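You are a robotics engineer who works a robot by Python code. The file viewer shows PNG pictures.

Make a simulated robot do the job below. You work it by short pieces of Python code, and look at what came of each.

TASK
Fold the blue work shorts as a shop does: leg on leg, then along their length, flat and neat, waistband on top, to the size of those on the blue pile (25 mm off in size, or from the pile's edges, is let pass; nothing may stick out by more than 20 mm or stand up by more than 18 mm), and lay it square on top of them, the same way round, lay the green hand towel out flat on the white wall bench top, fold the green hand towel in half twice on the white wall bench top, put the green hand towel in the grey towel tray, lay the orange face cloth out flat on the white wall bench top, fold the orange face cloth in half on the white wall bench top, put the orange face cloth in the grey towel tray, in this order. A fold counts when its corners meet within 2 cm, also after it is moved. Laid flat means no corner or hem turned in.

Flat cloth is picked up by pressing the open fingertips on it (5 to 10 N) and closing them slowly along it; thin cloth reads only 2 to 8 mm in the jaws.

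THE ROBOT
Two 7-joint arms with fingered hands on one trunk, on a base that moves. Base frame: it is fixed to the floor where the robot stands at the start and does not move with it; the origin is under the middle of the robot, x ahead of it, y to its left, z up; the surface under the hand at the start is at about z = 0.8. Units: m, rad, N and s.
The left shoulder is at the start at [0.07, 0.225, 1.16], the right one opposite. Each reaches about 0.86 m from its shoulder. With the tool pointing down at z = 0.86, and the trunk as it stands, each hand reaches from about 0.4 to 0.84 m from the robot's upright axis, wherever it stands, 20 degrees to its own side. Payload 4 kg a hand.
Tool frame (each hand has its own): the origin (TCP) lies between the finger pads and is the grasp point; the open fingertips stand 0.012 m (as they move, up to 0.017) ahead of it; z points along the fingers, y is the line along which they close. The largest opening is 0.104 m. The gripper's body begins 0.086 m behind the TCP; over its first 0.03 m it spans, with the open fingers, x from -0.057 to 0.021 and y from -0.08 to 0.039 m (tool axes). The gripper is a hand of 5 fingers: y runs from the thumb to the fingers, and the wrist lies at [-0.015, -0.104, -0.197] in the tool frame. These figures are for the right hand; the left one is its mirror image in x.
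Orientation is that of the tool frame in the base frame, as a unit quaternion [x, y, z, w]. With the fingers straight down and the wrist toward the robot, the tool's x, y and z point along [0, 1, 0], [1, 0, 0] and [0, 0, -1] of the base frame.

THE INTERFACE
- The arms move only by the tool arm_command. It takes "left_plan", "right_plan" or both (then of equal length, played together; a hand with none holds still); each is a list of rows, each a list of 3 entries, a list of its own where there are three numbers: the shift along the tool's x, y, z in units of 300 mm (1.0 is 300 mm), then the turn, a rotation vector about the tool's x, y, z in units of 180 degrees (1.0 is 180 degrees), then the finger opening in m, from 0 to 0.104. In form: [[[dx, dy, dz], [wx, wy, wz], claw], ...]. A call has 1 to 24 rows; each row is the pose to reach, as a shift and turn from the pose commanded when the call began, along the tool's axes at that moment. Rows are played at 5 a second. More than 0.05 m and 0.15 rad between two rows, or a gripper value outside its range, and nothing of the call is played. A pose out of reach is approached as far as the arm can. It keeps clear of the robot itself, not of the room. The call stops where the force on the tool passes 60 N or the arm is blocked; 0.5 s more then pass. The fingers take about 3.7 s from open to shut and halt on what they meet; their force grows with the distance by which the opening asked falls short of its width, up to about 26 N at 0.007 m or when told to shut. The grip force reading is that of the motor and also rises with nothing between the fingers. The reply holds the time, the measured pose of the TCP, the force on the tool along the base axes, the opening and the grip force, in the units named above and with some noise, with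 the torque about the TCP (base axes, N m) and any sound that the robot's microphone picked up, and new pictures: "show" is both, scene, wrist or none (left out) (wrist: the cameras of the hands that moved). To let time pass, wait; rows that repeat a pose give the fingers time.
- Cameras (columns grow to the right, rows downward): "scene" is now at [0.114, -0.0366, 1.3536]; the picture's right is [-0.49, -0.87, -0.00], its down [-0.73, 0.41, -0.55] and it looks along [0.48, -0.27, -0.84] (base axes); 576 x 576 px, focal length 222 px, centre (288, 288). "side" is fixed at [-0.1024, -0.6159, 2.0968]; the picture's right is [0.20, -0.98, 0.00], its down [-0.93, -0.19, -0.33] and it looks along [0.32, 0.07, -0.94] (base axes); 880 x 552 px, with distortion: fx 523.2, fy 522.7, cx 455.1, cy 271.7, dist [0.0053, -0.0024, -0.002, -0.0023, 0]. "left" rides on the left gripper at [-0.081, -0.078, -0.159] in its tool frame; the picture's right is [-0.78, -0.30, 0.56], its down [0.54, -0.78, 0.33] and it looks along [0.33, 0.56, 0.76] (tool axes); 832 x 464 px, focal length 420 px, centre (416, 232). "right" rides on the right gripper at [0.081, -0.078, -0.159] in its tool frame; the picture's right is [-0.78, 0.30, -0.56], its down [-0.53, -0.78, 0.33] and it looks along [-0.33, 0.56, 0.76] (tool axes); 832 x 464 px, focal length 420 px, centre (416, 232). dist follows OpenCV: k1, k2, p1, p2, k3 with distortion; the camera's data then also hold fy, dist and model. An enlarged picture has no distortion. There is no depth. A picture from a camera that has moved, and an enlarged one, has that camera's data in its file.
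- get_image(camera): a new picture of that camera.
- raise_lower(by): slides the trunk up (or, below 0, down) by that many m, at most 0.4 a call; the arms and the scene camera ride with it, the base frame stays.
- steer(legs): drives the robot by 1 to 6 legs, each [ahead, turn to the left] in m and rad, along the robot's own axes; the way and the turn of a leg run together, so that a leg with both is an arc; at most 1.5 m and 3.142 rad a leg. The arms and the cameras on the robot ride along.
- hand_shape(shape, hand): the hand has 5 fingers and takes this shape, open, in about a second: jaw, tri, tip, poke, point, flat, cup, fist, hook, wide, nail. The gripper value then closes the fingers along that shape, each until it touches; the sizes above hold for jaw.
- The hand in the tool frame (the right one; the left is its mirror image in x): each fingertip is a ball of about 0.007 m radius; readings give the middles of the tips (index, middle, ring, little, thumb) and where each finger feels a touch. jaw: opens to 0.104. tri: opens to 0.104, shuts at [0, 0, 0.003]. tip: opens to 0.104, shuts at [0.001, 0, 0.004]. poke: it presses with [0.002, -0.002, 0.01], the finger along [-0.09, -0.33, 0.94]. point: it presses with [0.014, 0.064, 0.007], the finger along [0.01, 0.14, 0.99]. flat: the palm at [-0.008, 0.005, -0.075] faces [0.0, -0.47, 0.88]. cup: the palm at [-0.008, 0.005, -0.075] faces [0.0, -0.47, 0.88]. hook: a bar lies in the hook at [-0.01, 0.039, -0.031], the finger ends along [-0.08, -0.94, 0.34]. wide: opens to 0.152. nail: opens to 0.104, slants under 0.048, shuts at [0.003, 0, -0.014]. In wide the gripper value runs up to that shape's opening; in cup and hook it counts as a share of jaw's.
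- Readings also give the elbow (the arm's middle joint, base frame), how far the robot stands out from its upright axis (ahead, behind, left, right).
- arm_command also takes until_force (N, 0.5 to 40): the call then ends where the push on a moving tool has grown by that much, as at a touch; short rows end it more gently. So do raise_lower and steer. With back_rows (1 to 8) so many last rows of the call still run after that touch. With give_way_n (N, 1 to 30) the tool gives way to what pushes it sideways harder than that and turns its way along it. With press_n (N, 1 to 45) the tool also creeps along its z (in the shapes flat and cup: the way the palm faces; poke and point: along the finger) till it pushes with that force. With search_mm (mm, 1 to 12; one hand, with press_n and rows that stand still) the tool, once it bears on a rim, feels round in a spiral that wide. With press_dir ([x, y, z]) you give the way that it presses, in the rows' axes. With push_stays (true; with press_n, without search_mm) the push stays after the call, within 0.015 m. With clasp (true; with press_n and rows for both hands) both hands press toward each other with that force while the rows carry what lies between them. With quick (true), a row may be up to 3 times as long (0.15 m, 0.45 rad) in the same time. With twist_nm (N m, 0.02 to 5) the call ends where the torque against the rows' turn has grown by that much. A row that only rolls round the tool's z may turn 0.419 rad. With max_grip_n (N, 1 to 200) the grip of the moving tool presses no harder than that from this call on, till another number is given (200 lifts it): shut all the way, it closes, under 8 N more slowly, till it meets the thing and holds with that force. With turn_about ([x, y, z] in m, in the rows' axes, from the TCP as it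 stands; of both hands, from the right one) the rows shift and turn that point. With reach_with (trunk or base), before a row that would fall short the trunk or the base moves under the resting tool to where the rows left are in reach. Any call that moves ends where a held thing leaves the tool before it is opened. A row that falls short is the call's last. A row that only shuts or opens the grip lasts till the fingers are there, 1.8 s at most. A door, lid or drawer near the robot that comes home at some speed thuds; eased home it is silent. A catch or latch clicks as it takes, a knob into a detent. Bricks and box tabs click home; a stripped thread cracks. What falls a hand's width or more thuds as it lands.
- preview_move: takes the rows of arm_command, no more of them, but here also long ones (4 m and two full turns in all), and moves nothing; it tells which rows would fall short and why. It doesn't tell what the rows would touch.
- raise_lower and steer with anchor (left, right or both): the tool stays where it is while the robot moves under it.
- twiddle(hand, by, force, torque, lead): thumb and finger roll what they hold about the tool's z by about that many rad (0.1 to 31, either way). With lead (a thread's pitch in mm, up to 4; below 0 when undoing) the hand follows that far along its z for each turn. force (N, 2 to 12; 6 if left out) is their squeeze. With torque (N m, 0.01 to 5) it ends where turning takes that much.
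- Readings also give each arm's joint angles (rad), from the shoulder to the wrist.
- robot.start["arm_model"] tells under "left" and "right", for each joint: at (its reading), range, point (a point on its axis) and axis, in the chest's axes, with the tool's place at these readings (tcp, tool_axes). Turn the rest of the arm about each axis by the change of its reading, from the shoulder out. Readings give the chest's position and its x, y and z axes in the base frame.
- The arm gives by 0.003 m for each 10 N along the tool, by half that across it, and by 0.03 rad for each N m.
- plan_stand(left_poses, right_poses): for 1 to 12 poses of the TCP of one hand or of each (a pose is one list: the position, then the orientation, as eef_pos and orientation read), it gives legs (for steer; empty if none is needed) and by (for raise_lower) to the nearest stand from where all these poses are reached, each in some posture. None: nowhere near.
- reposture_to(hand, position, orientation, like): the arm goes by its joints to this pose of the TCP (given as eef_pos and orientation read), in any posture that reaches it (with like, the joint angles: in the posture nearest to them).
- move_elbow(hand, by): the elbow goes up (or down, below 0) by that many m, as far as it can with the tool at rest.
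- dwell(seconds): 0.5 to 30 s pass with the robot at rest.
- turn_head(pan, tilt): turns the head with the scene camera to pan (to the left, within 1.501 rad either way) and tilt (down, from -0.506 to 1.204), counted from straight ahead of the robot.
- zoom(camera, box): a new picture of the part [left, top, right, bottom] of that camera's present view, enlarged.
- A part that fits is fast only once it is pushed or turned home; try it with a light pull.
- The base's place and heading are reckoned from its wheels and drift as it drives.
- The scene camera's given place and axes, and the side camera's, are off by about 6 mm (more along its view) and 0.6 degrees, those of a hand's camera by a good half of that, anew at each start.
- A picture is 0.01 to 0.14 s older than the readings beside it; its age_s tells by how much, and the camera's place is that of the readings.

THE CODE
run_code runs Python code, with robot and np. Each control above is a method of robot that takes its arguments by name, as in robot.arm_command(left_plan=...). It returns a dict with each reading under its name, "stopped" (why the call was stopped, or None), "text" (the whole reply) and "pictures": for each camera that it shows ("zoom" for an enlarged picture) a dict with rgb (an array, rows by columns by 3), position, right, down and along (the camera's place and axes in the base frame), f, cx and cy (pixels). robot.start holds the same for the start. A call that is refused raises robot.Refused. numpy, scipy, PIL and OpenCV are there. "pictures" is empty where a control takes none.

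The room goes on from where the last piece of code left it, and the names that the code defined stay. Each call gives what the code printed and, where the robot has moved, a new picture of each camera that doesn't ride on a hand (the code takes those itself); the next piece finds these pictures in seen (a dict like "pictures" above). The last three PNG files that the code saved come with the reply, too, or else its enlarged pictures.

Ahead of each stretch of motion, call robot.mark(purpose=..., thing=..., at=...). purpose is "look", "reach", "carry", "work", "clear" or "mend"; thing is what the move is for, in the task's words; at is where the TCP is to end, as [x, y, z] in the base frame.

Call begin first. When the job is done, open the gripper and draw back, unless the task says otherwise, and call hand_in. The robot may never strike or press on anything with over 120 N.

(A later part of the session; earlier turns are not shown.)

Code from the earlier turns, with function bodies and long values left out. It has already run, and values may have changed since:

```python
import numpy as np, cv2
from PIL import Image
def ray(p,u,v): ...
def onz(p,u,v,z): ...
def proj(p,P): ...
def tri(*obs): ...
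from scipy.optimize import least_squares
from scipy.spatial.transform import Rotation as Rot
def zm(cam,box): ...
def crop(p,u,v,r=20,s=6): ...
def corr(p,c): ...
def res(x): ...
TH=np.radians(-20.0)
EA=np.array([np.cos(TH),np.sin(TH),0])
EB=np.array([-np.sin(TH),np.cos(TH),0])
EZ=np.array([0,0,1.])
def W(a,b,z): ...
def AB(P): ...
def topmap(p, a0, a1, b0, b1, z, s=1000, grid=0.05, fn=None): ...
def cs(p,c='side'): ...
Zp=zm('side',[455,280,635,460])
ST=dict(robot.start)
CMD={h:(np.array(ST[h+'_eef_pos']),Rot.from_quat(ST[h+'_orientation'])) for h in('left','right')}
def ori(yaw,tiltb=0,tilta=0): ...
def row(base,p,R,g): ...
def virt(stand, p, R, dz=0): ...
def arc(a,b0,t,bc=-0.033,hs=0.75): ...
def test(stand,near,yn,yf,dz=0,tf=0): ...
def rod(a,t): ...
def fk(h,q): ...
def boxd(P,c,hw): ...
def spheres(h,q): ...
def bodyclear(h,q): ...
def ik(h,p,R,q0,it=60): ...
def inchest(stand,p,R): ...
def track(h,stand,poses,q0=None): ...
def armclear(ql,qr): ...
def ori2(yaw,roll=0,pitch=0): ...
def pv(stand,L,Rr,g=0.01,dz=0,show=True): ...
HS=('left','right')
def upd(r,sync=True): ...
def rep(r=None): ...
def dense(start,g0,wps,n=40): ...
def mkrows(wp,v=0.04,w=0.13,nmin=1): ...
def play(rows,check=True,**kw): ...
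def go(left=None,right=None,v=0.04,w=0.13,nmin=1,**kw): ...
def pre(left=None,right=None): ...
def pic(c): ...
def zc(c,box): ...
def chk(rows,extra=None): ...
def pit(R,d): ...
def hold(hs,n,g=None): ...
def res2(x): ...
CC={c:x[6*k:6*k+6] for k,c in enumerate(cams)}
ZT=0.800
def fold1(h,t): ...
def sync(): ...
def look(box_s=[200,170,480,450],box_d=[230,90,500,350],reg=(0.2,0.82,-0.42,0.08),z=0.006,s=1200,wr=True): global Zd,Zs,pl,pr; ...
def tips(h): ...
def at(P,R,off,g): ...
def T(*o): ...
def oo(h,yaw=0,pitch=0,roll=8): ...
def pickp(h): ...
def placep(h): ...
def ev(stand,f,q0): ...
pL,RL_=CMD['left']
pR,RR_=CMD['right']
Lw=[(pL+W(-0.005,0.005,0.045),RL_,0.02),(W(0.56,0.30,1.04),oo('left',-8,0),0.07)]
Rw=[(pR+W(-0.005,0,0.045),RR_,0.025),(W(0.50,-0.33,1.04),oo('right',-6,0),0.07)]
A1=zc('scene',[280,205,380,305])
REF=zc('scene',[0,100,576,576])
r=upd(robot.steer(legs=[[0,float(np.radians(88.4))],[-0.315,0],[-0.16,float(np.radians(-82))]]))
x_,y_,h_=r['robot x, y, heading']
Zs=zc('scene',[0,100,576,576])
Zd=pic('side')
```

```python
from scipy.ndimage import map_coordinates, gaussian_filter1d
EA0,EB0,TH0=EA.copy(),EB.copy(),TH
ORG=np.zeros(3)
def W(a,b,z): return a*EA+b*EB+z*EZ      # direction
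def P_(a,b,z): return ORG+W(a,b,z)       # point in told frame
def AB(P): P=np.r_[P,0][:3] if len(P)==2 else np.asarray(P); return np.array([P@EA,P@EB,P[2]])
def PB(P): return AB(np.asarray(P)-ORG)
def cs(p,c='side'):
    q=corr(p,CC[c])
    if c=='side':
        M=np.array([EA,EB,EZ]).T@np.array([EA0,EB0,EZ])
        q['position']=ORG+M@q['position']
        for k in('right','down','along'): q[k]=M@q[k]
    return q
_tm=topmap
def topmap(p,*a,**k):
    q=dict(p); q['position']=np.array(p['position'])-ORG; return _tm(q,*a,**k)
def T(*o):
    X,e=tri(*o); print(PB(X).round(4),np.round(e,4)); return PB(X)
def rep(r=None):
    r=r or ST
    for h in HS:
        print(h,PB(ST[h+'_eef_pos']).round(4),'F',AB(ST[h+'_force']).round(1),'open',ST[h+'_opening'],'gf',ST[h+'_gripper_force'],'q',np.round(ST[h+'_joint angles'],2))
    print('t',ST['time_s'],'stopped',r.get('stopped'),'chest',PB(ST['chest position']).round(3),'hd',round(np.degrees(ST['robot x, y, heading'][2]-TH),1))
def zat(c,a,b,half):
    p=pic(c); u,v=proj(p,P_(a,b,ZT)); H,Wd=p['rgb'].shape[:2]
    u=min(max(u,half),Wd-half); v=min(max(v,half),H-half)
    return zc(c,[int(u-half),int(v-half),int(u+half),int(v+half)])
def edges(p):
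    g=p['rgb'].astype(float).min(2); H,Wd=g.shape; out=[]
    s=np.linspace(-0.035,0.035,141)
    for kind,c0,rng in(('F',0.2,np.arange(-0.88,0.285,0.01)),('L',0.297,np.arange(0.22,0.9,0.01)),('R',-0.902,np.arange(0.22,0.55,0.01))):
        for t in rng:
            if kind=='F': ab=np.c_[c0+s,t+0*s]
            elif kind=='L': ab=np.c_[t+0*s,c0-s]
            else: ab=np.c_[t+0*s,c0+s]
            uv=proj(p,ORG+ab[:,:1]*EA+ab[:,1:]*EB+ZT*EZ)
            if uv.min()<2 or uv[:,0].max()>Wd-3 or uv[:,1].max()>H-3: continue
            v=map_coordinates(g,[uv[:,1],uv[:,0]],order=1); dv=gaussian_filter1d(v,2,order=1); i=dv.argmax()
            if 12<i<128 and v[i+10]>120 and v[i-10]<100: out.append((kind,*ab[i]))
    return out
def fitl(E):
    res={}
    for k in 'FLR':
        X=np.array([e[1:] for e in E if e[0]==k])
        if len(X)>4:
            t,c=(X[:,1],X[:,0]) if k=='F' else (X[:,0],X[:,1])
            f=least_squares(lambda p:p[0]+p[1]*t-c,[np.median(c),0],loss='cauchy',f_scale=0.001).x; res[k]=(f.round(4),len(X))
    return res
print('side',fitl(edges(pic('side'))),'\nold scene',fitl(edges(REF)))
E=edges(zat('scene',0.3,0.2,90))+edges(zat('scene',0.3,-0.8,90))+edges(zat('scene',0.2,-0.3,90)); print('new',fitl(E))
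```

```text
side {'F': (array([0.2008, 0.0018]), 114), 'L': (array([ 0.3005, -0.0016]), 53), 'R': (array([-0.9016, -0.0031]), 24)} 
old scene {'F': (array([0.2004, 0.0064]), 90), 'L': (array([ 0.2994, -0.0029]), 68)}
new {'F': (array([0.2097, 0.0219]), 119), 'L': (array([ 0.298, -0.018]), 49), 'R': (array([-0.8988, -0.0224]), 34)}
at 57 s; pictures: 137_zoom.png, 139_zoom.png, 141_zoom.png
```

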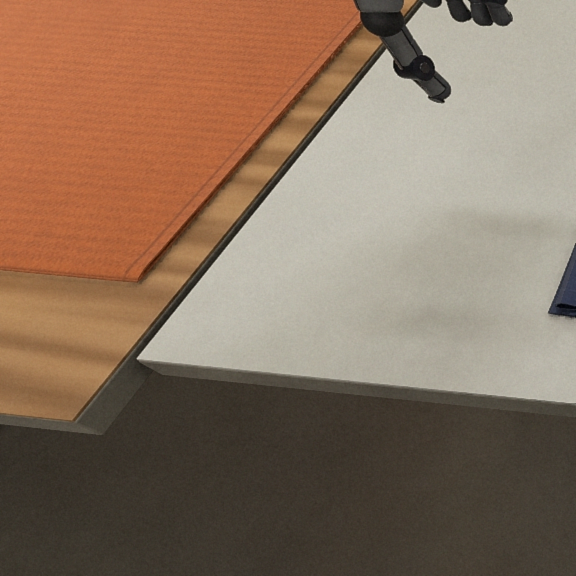

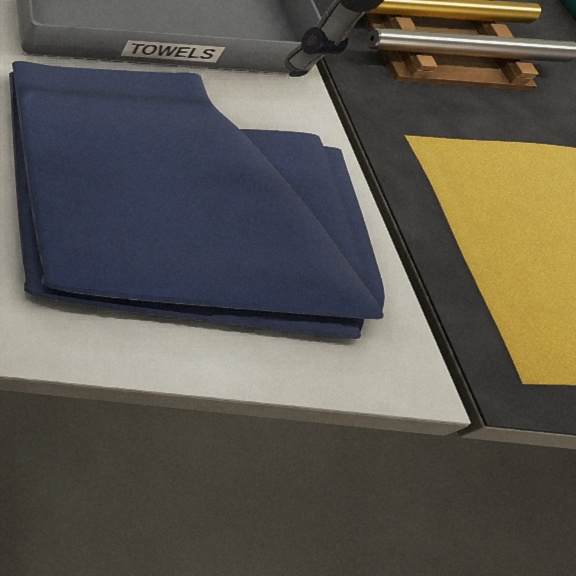

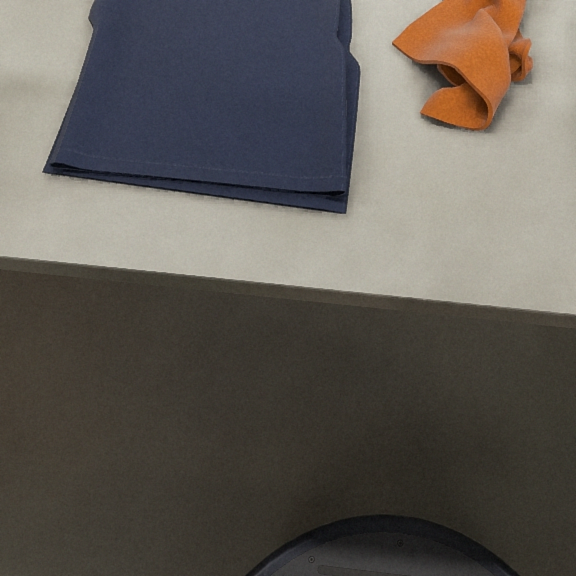

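```python
REFL={'F':(0.2008,0.0018),'L':(0.3005,-0.0016),'R':(-0.9016,-0.0031)}
def register(spots=((0.3,0.2),(0.3,-0.8),(0.2,-0.3))):
    global ORG,EA,EB,TH
    E=sum([edges(zat('scene',a,b,90)) for a,b in spots],[])
    K=np.array([e[0] for e in E]); X=np.array([e[1:] for e in E])
    def f(p):
        c,s=np.cos(p[2]),np.sin(p[2]); Y=(X-p[:2])@np.array([[c,-s],[s,c]])
        return np.array([(y[0]-REFL[k][0]-REFL[k][1]*y[1]) if k=='F' else (y[1]-REFL[k][0]-REFL[k][1]*y[0]) for k,y in zip(K,Y)])
    p=least_squares(f,[0,0,0],loss='cauchy',f_scale=0.001).x
    print('reg',p.round(4),{k:int((K==k).sum()) for k in 'FLR'},np.median(abs(f(p))).round(4))
    ORG=ORG+p[0]*EA+p[1]*EB; TH=TH+p[2]
    EA=np.array([np.cos(TH),np.sin(TH),0]);EB=np.array([-np.sin(TH),np.cos(TH),0])
register(); rep()
B1=cs(zm('side',[455,280,635,460])); B1o=cs(Zp); B2=zc('scene',[345,225,480,360])
Image.fromarray(np.hstack([topmap(B1o,0.22,0.6,-0.92,-0.52,0.832,1500),topmap(B2,0.22,0.6,-0.92,-0.52,0.832,1500)])).save('a.png')
look(box_s=[170,185,305,320],wr=False,z=0.007)
```

```text
reg [ 0.0088 -0.0008 -0.02  ] {'F': 119, 'L': 49, 'R': 34} 0.0003
left [ 0.3693 -0.049   1.0338] F [ 1.3  0.4 -0.1] open 0.0695 gf 0.0 q [ 1.49  1.37 -1.27  1.91  1.41 -1.17  0.58]
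right [ 0.3836 -0.6801  1.035 ] F [-0.2 -0.6 -0.5] open 0.0688 gf 0.0 q [ 1.24  1.11 -0.94  1.99  1.2  -1.4   0.83]
t 57.1 stopped None chest [-0.155 -0.41   1.162] hd 0.3
at 57 s; pictures: a.png, b.png
```

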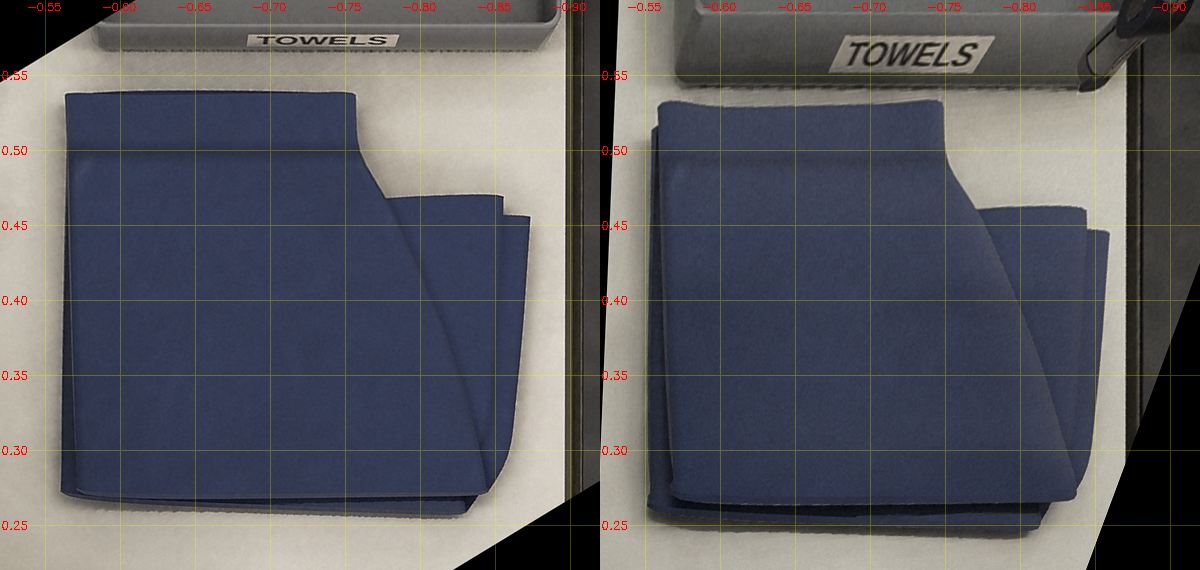

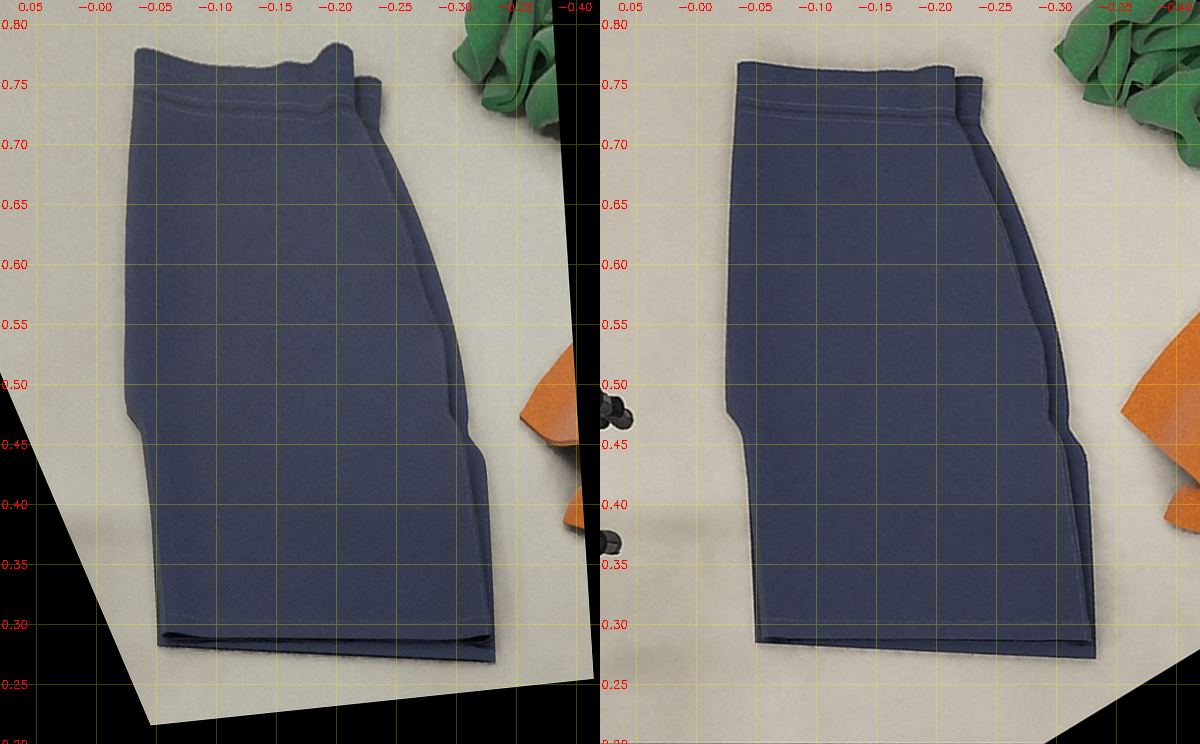

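```python
sync()
def og(h,yaw=0,pitch=0,roll=8): return oo(h,yaw,pitch,roll)
RLg,RRg=pit(og('left',-0.8),-1.5),pit(og('right',-0.8),-1.5)
Lw=[(P_(0.46,-0.06,0.92),RLg,0.065),(P_(0.4855,-0.068,0.821),RLg,0.065)]
Rw=[(P_(0.47,-0.33,0.93),RRg,0.065),(P_(0.483,-0.258,0.821),RRg,0.065)]
rows=mkrows({'left':Lw,'right':Rw},0.04)
ex={h:[(ORG+p,R,0) for p,R in pickp(h)[2:]+placep(h)] for h in HS}
print(len(rows['left']),chk(rows,ex))
```

```text
13 every row is in reach
at 57 s; pictures: scene, side
```

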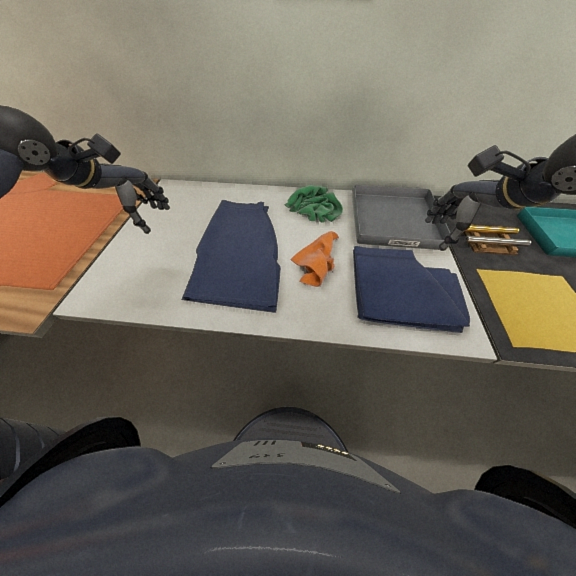

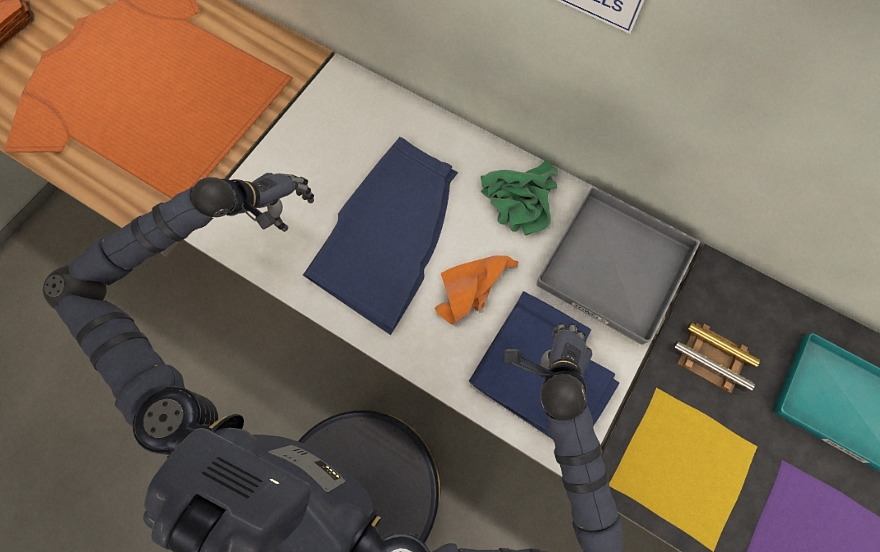

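```python
robot.mark(purpose='reach',thing='blue work shorts',at=Rw[-1][0].tolist())
r=play(rows); rep(r)
r=play(hold(HS,7),press_n=9); rep(r)
for h in HS: print(h,np.array([PB(t) for t in tips(h)]).round(4))
pl,pr=pic('left'),pic('right')
Image.fromarray(np.vstack([pl['rgb'],pr['rgb']])).save('a.png')
Image.fromarray(np.hstack([topmap(pl,0.35,0.8,-0.35,0.0,ZT+0.007,1500),topmap(pr,0.35,0.8,-0.35,0.0,ZT+0.007,1500)])).save('b.png')
```

```text
left [ 0.4855 -0.0679  0.8209] F [0.5 0.2 0. ] open 0.065 gf 0.0 q [ 1.15  1.   -1.41  1.42  1.14 -0.69  0.59]
right [ 0.4835 -0.2584  0.8206] F [-0.9  0.1  0.6] open 0.0642 gf 0.1 q [ 1.22 -0.15 -1.52  0.95  0.61 -1.1   1.35]
t 60.2 stopped None chest [-0.155 -0.41   1.162] hd 0.3
left [ 0.4862 -0.0698  0.8159] F [-0.1  0.3  8.5] open 0.0505 gf 4.9 q [ 1.14  0.98 -1.41  1.41  1.13 -0.68  0.59]
right [ 0.4835 -0.2572  0.8162] F [ 0.1 -1.1  9.1] open 0.0676 gf 5.8 q [ 1.21 -0.16 -1.51  0.93  0.6  -1.09  1.35]
t 62.1 stopped None chest [-0.156 -0.411  1.162] hd 0.3
left [[ 0.5176 -0.0767  0.8136]
 [ 0.5223 -0.0604  0.8112]
 [ 0.5219 -0.0428  0.8138]
 [ 0.5221 -0.0275  0.8225]
 [ 0.4574 -0.0713  0.8117]]
right [[ 0.5236 -0.2515  0.8143]
 [ 0.5237 -0.2679  0.8121]
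 [ 0.5226 -0.2849  0.8138]
 [ 0.5248 -0.3011  0.8232]
 [ 0.4439 -0.2563  0.8107]]
at 62 s; pictures: scene, side, a.png, b.png
```

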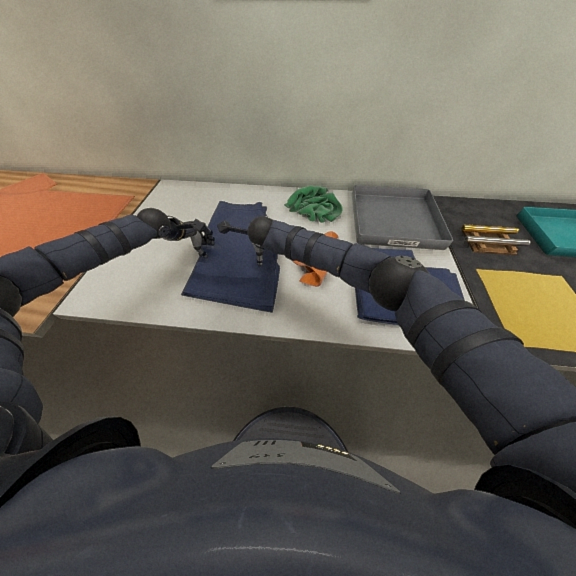

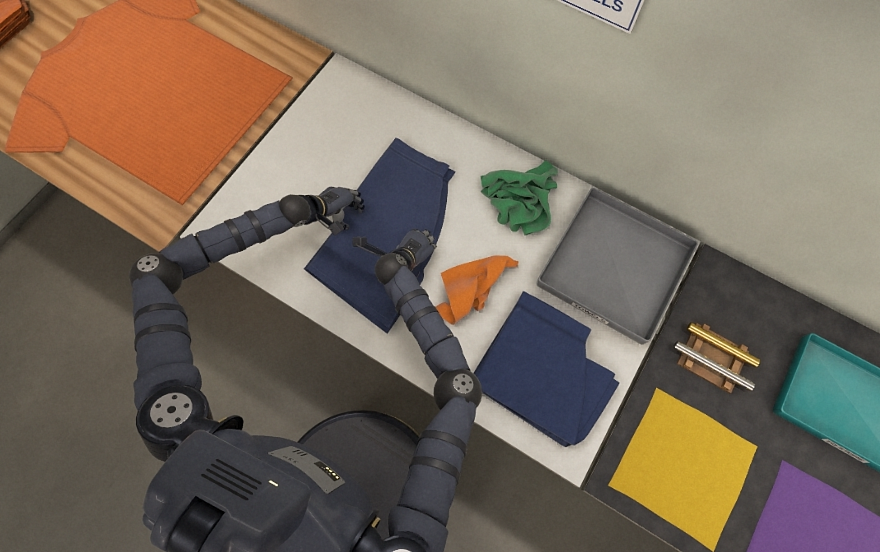

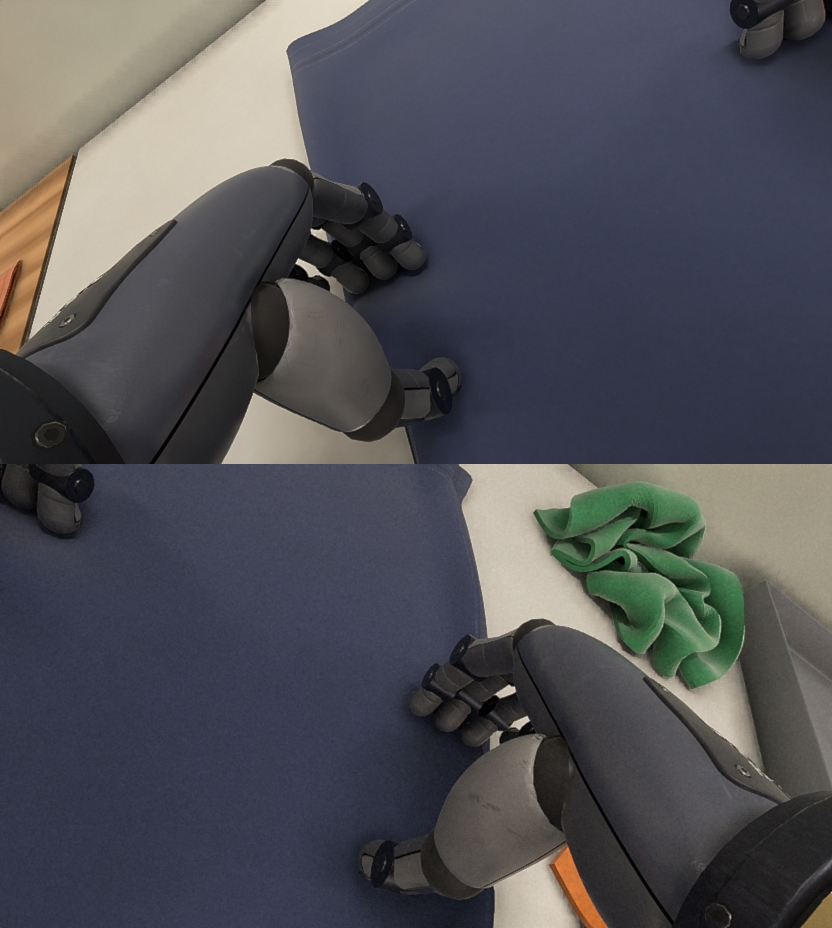

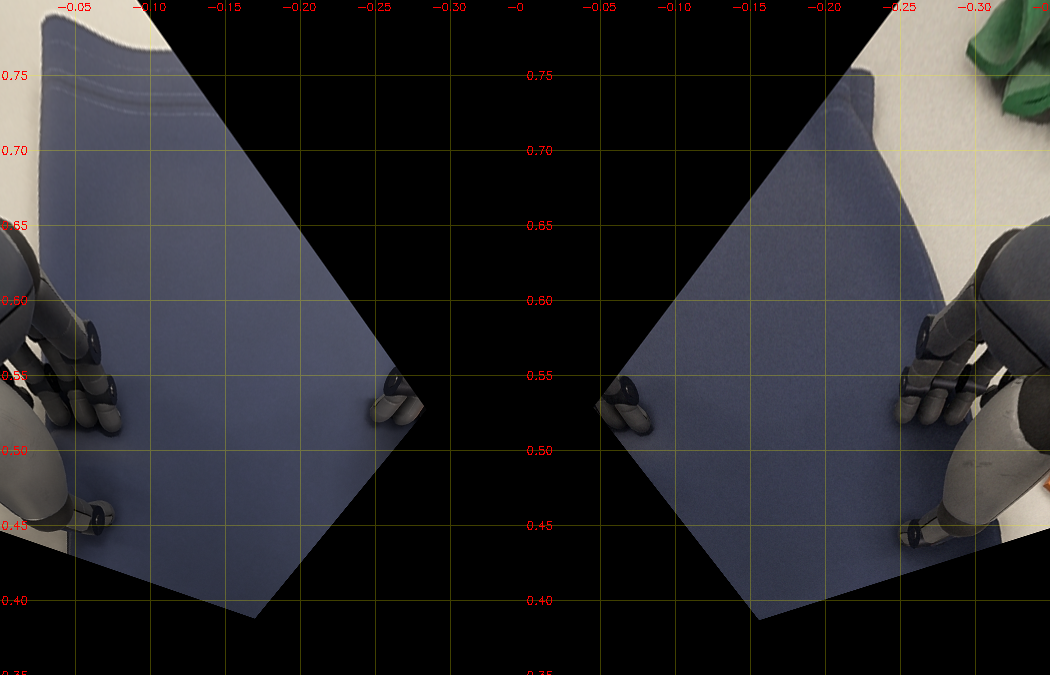

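```python
robot.mark(purpose='work',thing='blue work shorts',at=CMD['right'][0].tolist())
rows={h:[(CMD[h][0],CMD[h][1],max(0,0.065-0.0045*k)) for k in range(1,18)] for h in HS}
r=play(rows,press_n=9); rep(r)
for h in HS: print(h,np.array([PB(t) for t in tips(h)]).round(4))
look(box_s=[150,180,310,340],z=0.007)
```

```text
left [ 0.487  -0.0701  0.8151] F [1.7 0.4 9.6] open 0.0137 gf 25.7 q [ 1.13  0.98 -1.41  1.41  1.12 -0.66  0.6 ]
right [ 0.4834 -0.2561  0.8154] F [0.1 0.  8.7] open 0.0118 gf 25.9 q [ 1.21 -0.16 -1.52  0.93  0.6  -1.09  1.35]
t 68.1 stopped None chest [-0.156 -0.411  1.162] hd 0.3
left [[ 0.5023 -0.0753  0.8133]
 [ 0.502  -0.0613  0.8114]
 [ 0.5002 -0.0433  0.8125]
 [ 0.4996 -0.0268  0.8211]
 [ 0.4824 -0.0709  0.8153]]
right [[ 0.4979 -0.249   0.8128]
 [ 0.4975 -0.2673  0.8121]
 [ 0.4934 -0.2832  0.8121]
 [ 0.4924 -0.3002  0.8215]
 [ 0.4802 -0.2532  0.8165]]
at 68 s; pictures: scene, side, a.png, b.png
```

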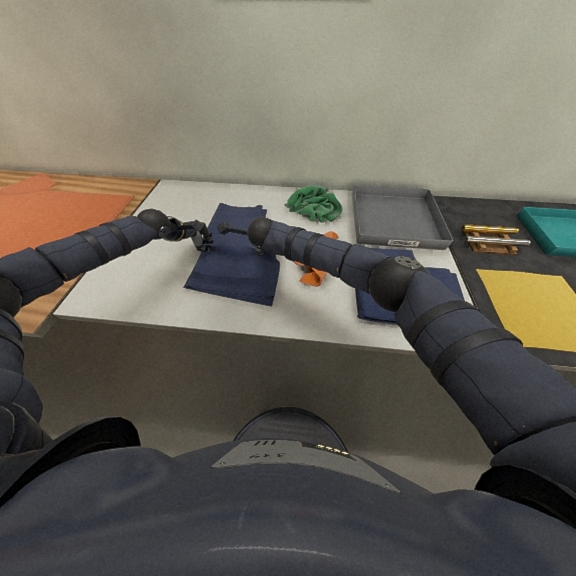

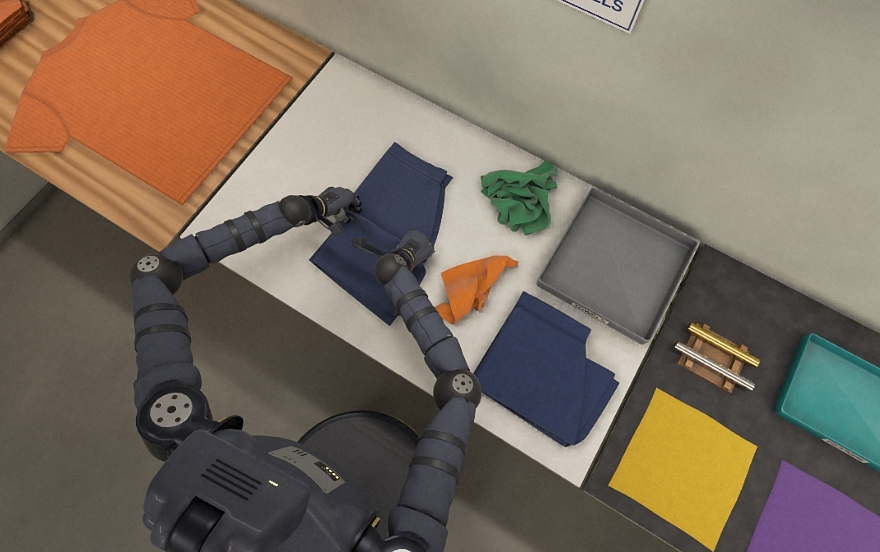

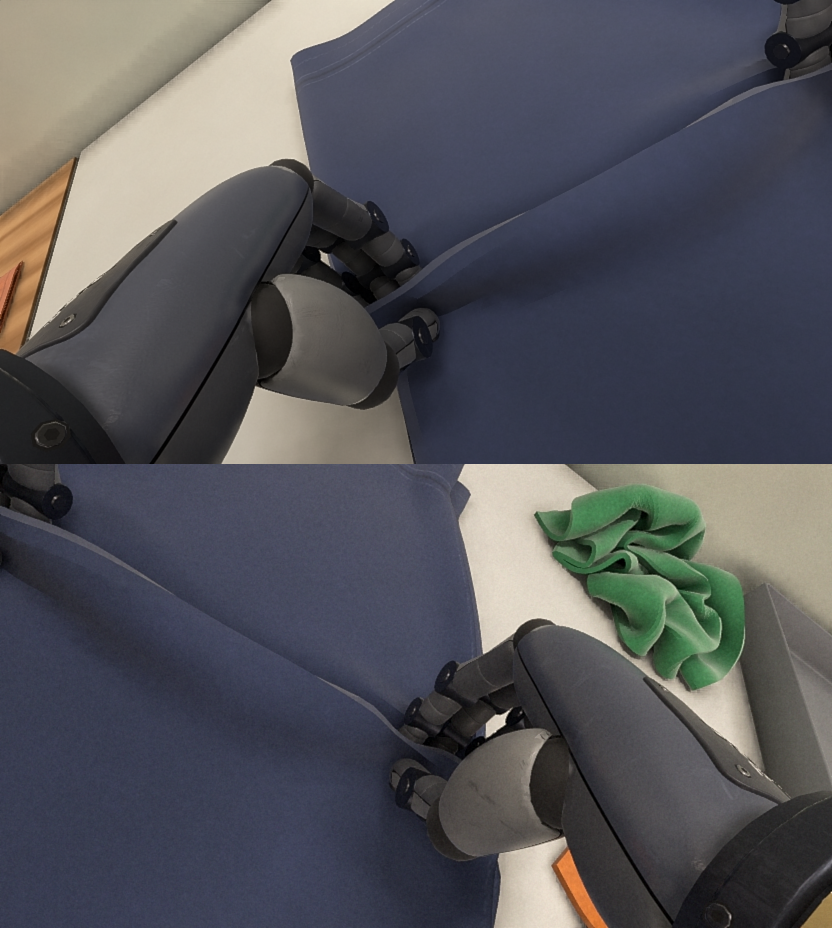

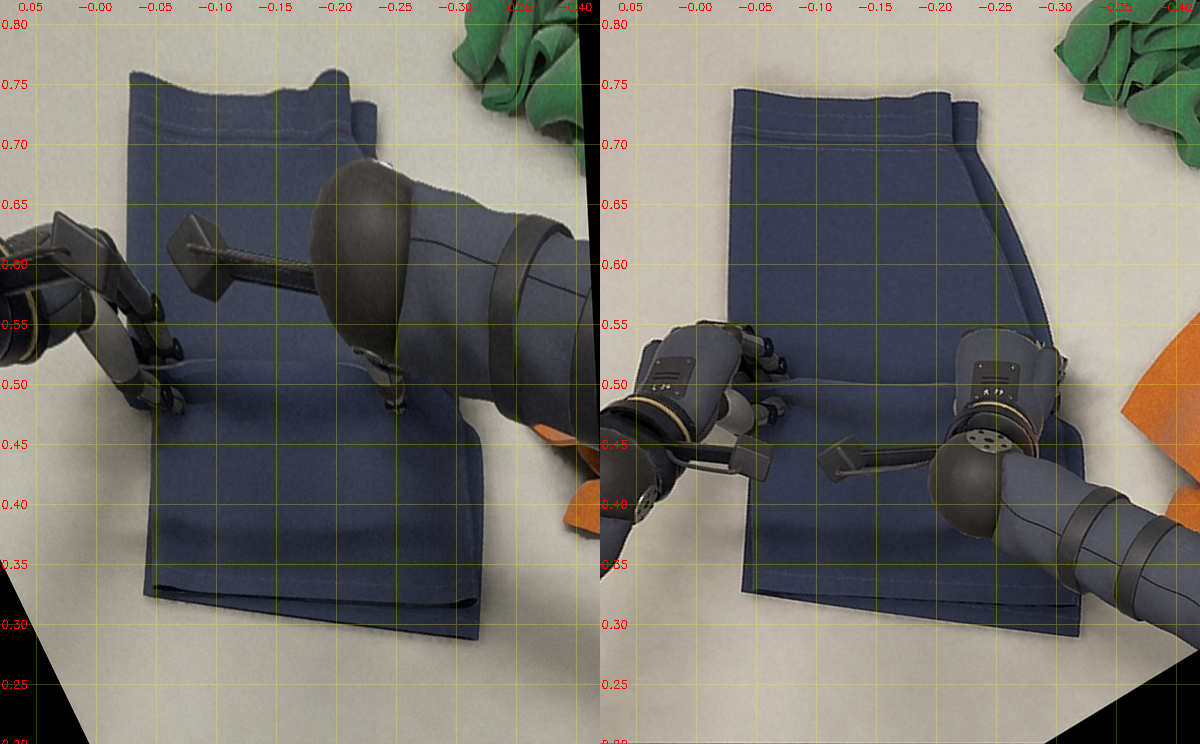

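```python
def sync(comp=0.00045):
    for h in HS:
        F=np.array(ST[h+'_force']); F=F*(np.linalg.norm(F)>4)
        CMD[h]=(np.array(ST[h+'_eef_pos'])-np.array([0,0,F[2]])*comp,Rot.from_quat(ST[h+'_orientation']))
sync()
BL,BR=-0.0700,-0.2565
def pair(a,db,z,pitch,g=0.0,yaw=-0.8,roll=8):
    da=np.tan(np.radians(yaw))*(BL-BR)/2
    return {'left':(P_(a-da,BL+db,z),pit(og('left',yaw,pitch,roll),-1.5),g),'right':(P_(a+da,BR+db,z),pit(og('right',yaw,pitch,roll),-1.5),g)}
def seq(ps): return {h:[p[h] for p in ps] for h in HS}
zs=[0.819,0.829,0.843,0.861,0.883,0.908,0.935,0.963,0.991,1.019,1.047,1.075,1.1,1.12,1.13]
ps=[pair(0.485+0.03*(z-0.815)/0.315,0,z,20*max(0,(z-0.93)/0.2)) for z in zs]
robot.mark(purpose='carry',thing='blue work shorts',at=P_(0.30,-0.79,0.85).tolist())
r=play(seq(ps)); rep(r)
pl,pr=pic('left'),pic('right')
Image.fromarray(np.vstack([pl['rgb'],pr['rgb']])).save('a.png')
Zs=zc('scene',[100,90,340,330]);Image.fromarray(Zs['rgb']).save('b.png')
Zd=zc('side',[240,130,500,350]);Image.fromarray(Zd['rgb']).save('c.png')
```

```text
left [ 0.5202 -0.0679  1.1253] F [ 0.9  0.  -2.4] open 0.0103 gf 26.1 q [ 1.54  1.07 -1.19  1.57  1.19 -0.97  0.56]
right [ 0.5172 -0.2573  1.1267] F [-1.   0.4 -2.1] open 0.0103 gf 26.1 q [ 1.78 -0.09 -1.53  1.15  0.81 -1.27  1.4 ]
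t 72.6 stopped None chest [-0.154 -0.41   1.162] hd 0.3
at 74 s; pictures: scene, side, a.png, b.png, c.png
```

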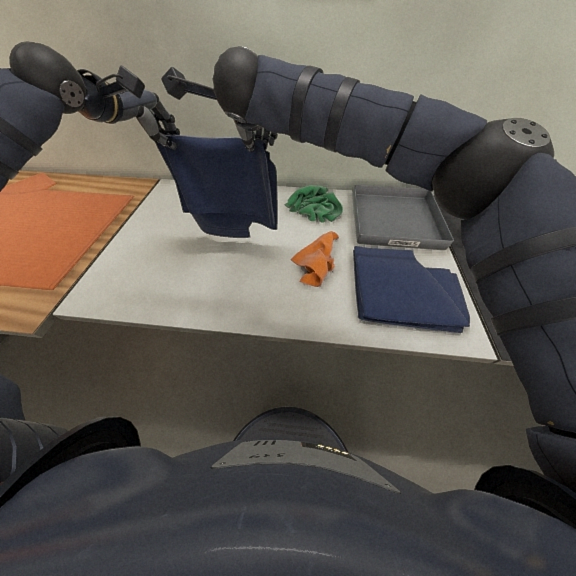

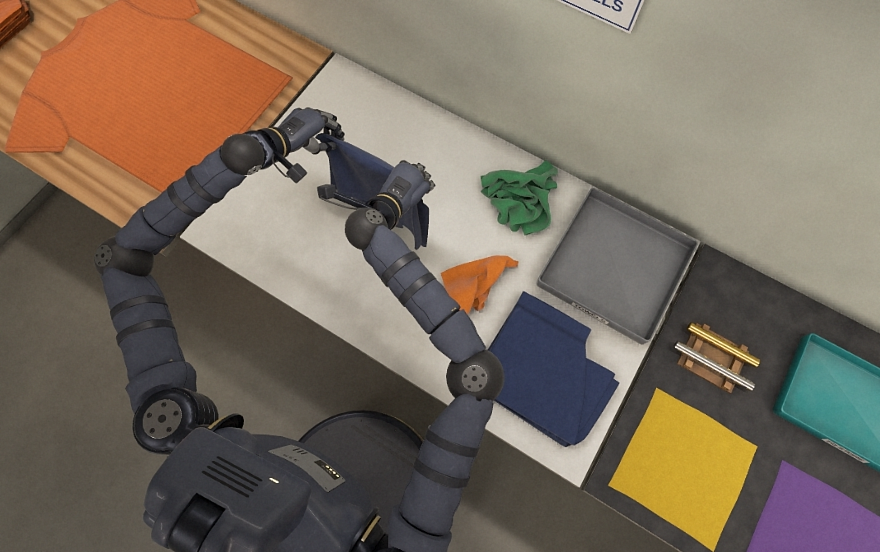

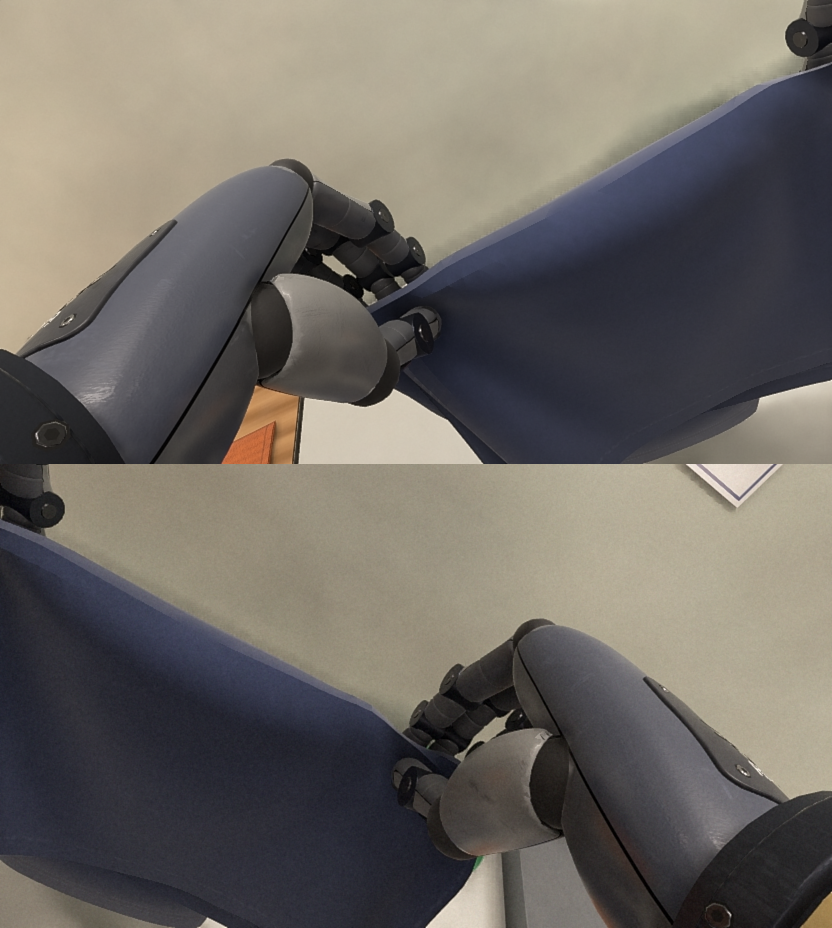

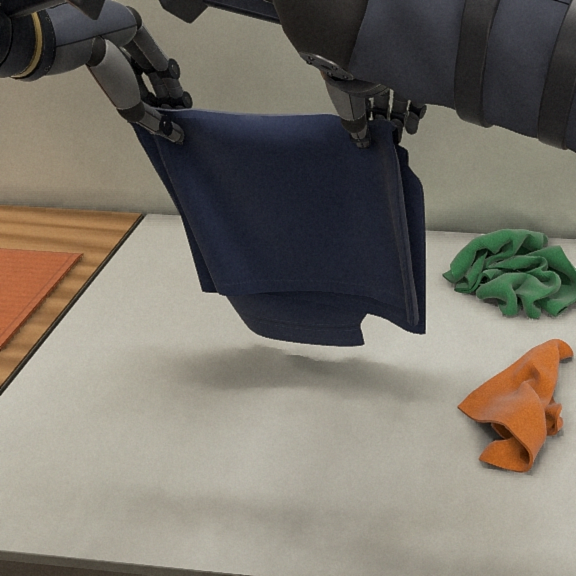

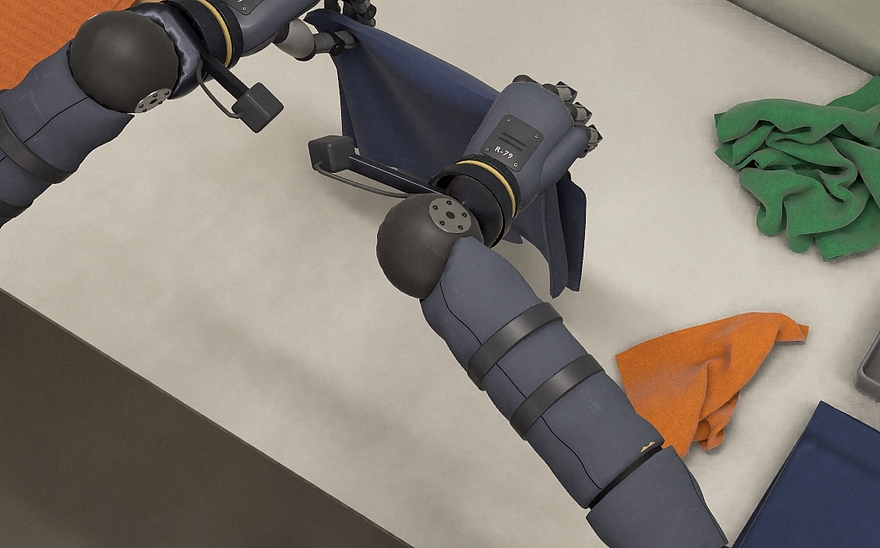

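```python
T((Zs,415,333),(Zd,559,297)); T((Zs,425,333),(Zd,579,291)); T((Zs,362,345),(Zd,522,244),(pr,208,917-464))
T((Zs,362,345),(pl,757,412),(pr,208,917-464))
for h in HS: print(h,np.array([PB(t) for t in tips(h)]).round(4), AB(Rot.from_quat(ST[h+'_orientation']).apply([0,0,1])).round(3))
im=Zs['rgb'].astype(float); Image.fromarray(np.clip((im/255)**0.6*255,0,255).astype(np.uint8)).resize((1000,1000)).save('a.png')
```

```text
[ 0.4622 -0.3034  0.9403] [0.0005 0.0005]
[ 0.4825 -0.3121  0.9241] [0.0008 0.0008]
[ 0.5249 -0.2169  0.8615] [0.0017 0.0088 0.01  ]
[ 0.5364 -0.2139  0.8503] [0.0022 0.0034 0.0054]
left [[ 0.5354 -0.075   1.128 ]
 [ 0.5361 -0.058   1.125 ]
 [ 0.5316 -0.0413  1.126 ]
 [ 0.5263 -0.0226  1.1345]
 [ 0.515  -0.0703  1.1237]] [ 0.345 -0.145 -0.927]
right [[ 0.5314 -0.2533  1.1286]
 [ 0.5307 -0.2684  1.1272]
 [ 0.5237 -0.2851  1.1263]
 [ 0.5233 -0.3014  1.1351]
 [ 0.5146 -0.2548  1.1277]] [ 0.355  0.138 -0.925]
at 74 s; pictures: a.png
```

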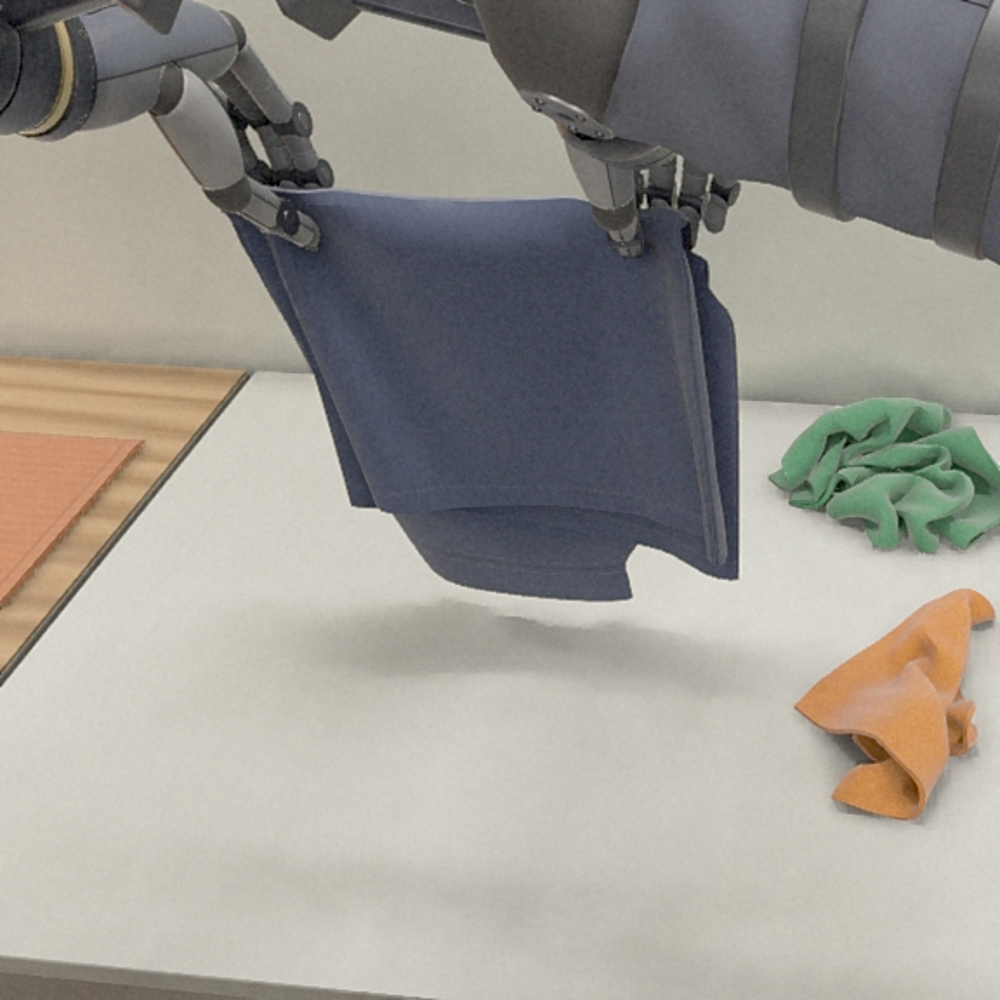

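```python
sync()
BL,BR=-0.068,-0.2573
DB=-0.532
ps=[pair(0.525,-0.06,1.15,24),pair(0.535,-0.27,1.155,34,yaw=0),pair(0.54,-0.47,1.14,43,yaw=0.5),pair(0.54,DB,1.105,47,yaw=0.5)]
wp=seq(ps)
rows=mkrows(wp,0.035)
ex=seq([pair(a,DB,z,p,yaw=0.5) for a,z,p in((0.49,1.02,48),(0.40,0.93,48),(0.30,0.845,48),(0.25,0.85,48))])
print(len(rows['left']),chk(rows,ex))
```

```text
16 every row is in reach
at 74 s; pictures: scene, side
```

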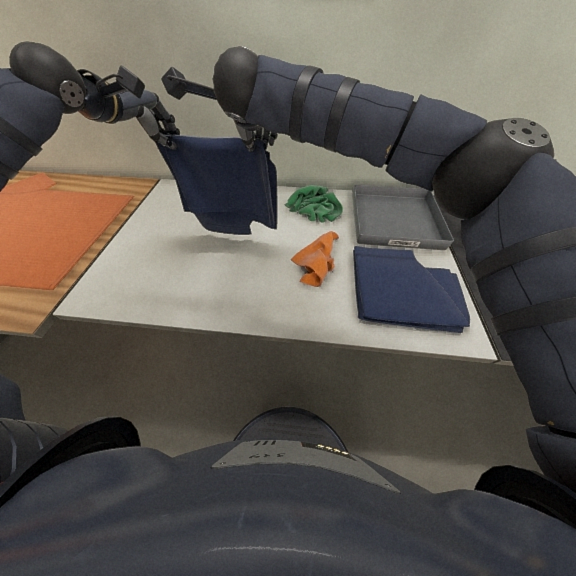

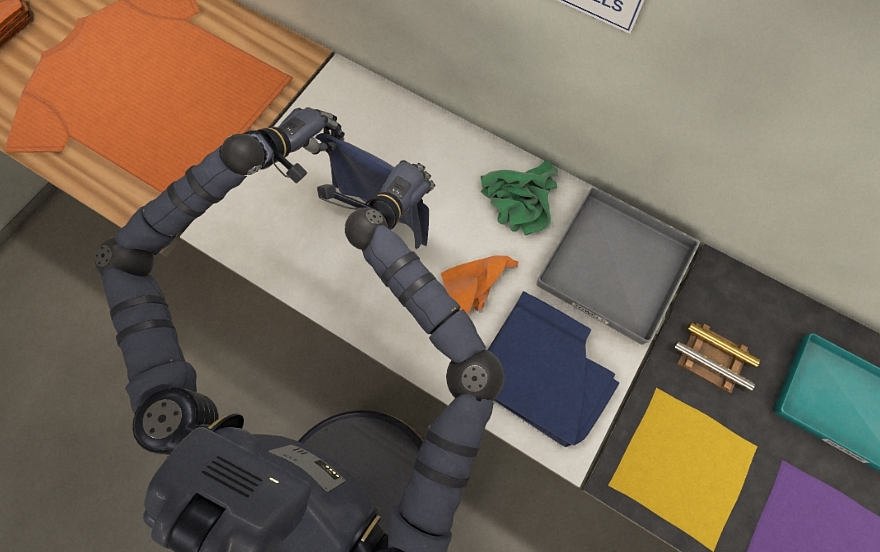

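```python
ps=[pair(0.525,-0.06,1.15,24),pair(0.53,-0.27,1.155,34,yaw=0),pair(0.53,-0.47,1.145,43,yaw=0.5),pair(0.53,DB,1.115,47,yaw=0.5)]
r=play(mkrows(seq(ps),0.033)); rep(r)
pl,pr=pic('left'),pic('right')
Image.fromarray(np.vstack([pl['rgb'],pr['rgb']])).save('a.png')
def bright(p,fn,g=0.65): Image.fromarray(np.clip((p['rgb']/255.)**g*255,0,255).astype(np.uint8)).save(fn)
Zs=zc('scene',[320,110,560,350]);bright(Zs,'b.png')
Zd=zc('side',[450,240,690,470]);bright(Zd,'c.png')
```

```text
left [ 0.5286 -0.6007  1.1154] F [0.5 0.7 0.4] open 0.0099 gf 26.2 q [ 1.57 -0.17 -1.54  1.22  0.07 -1.29  1.62]
right [ 0.5297 -0.7901  1.1169] F [-2.4 -0.1 -1.6] open 0.008 gf 26.1 q [ 1.54  1.3  -1.51  1.73  0.33 -0.35  1.34]
t 78.7 stopped None chest [-0.154 -0.41   1.158] hd 0.3
at 80 s; pictures: scene, side, a.png, b.png, c.png
```

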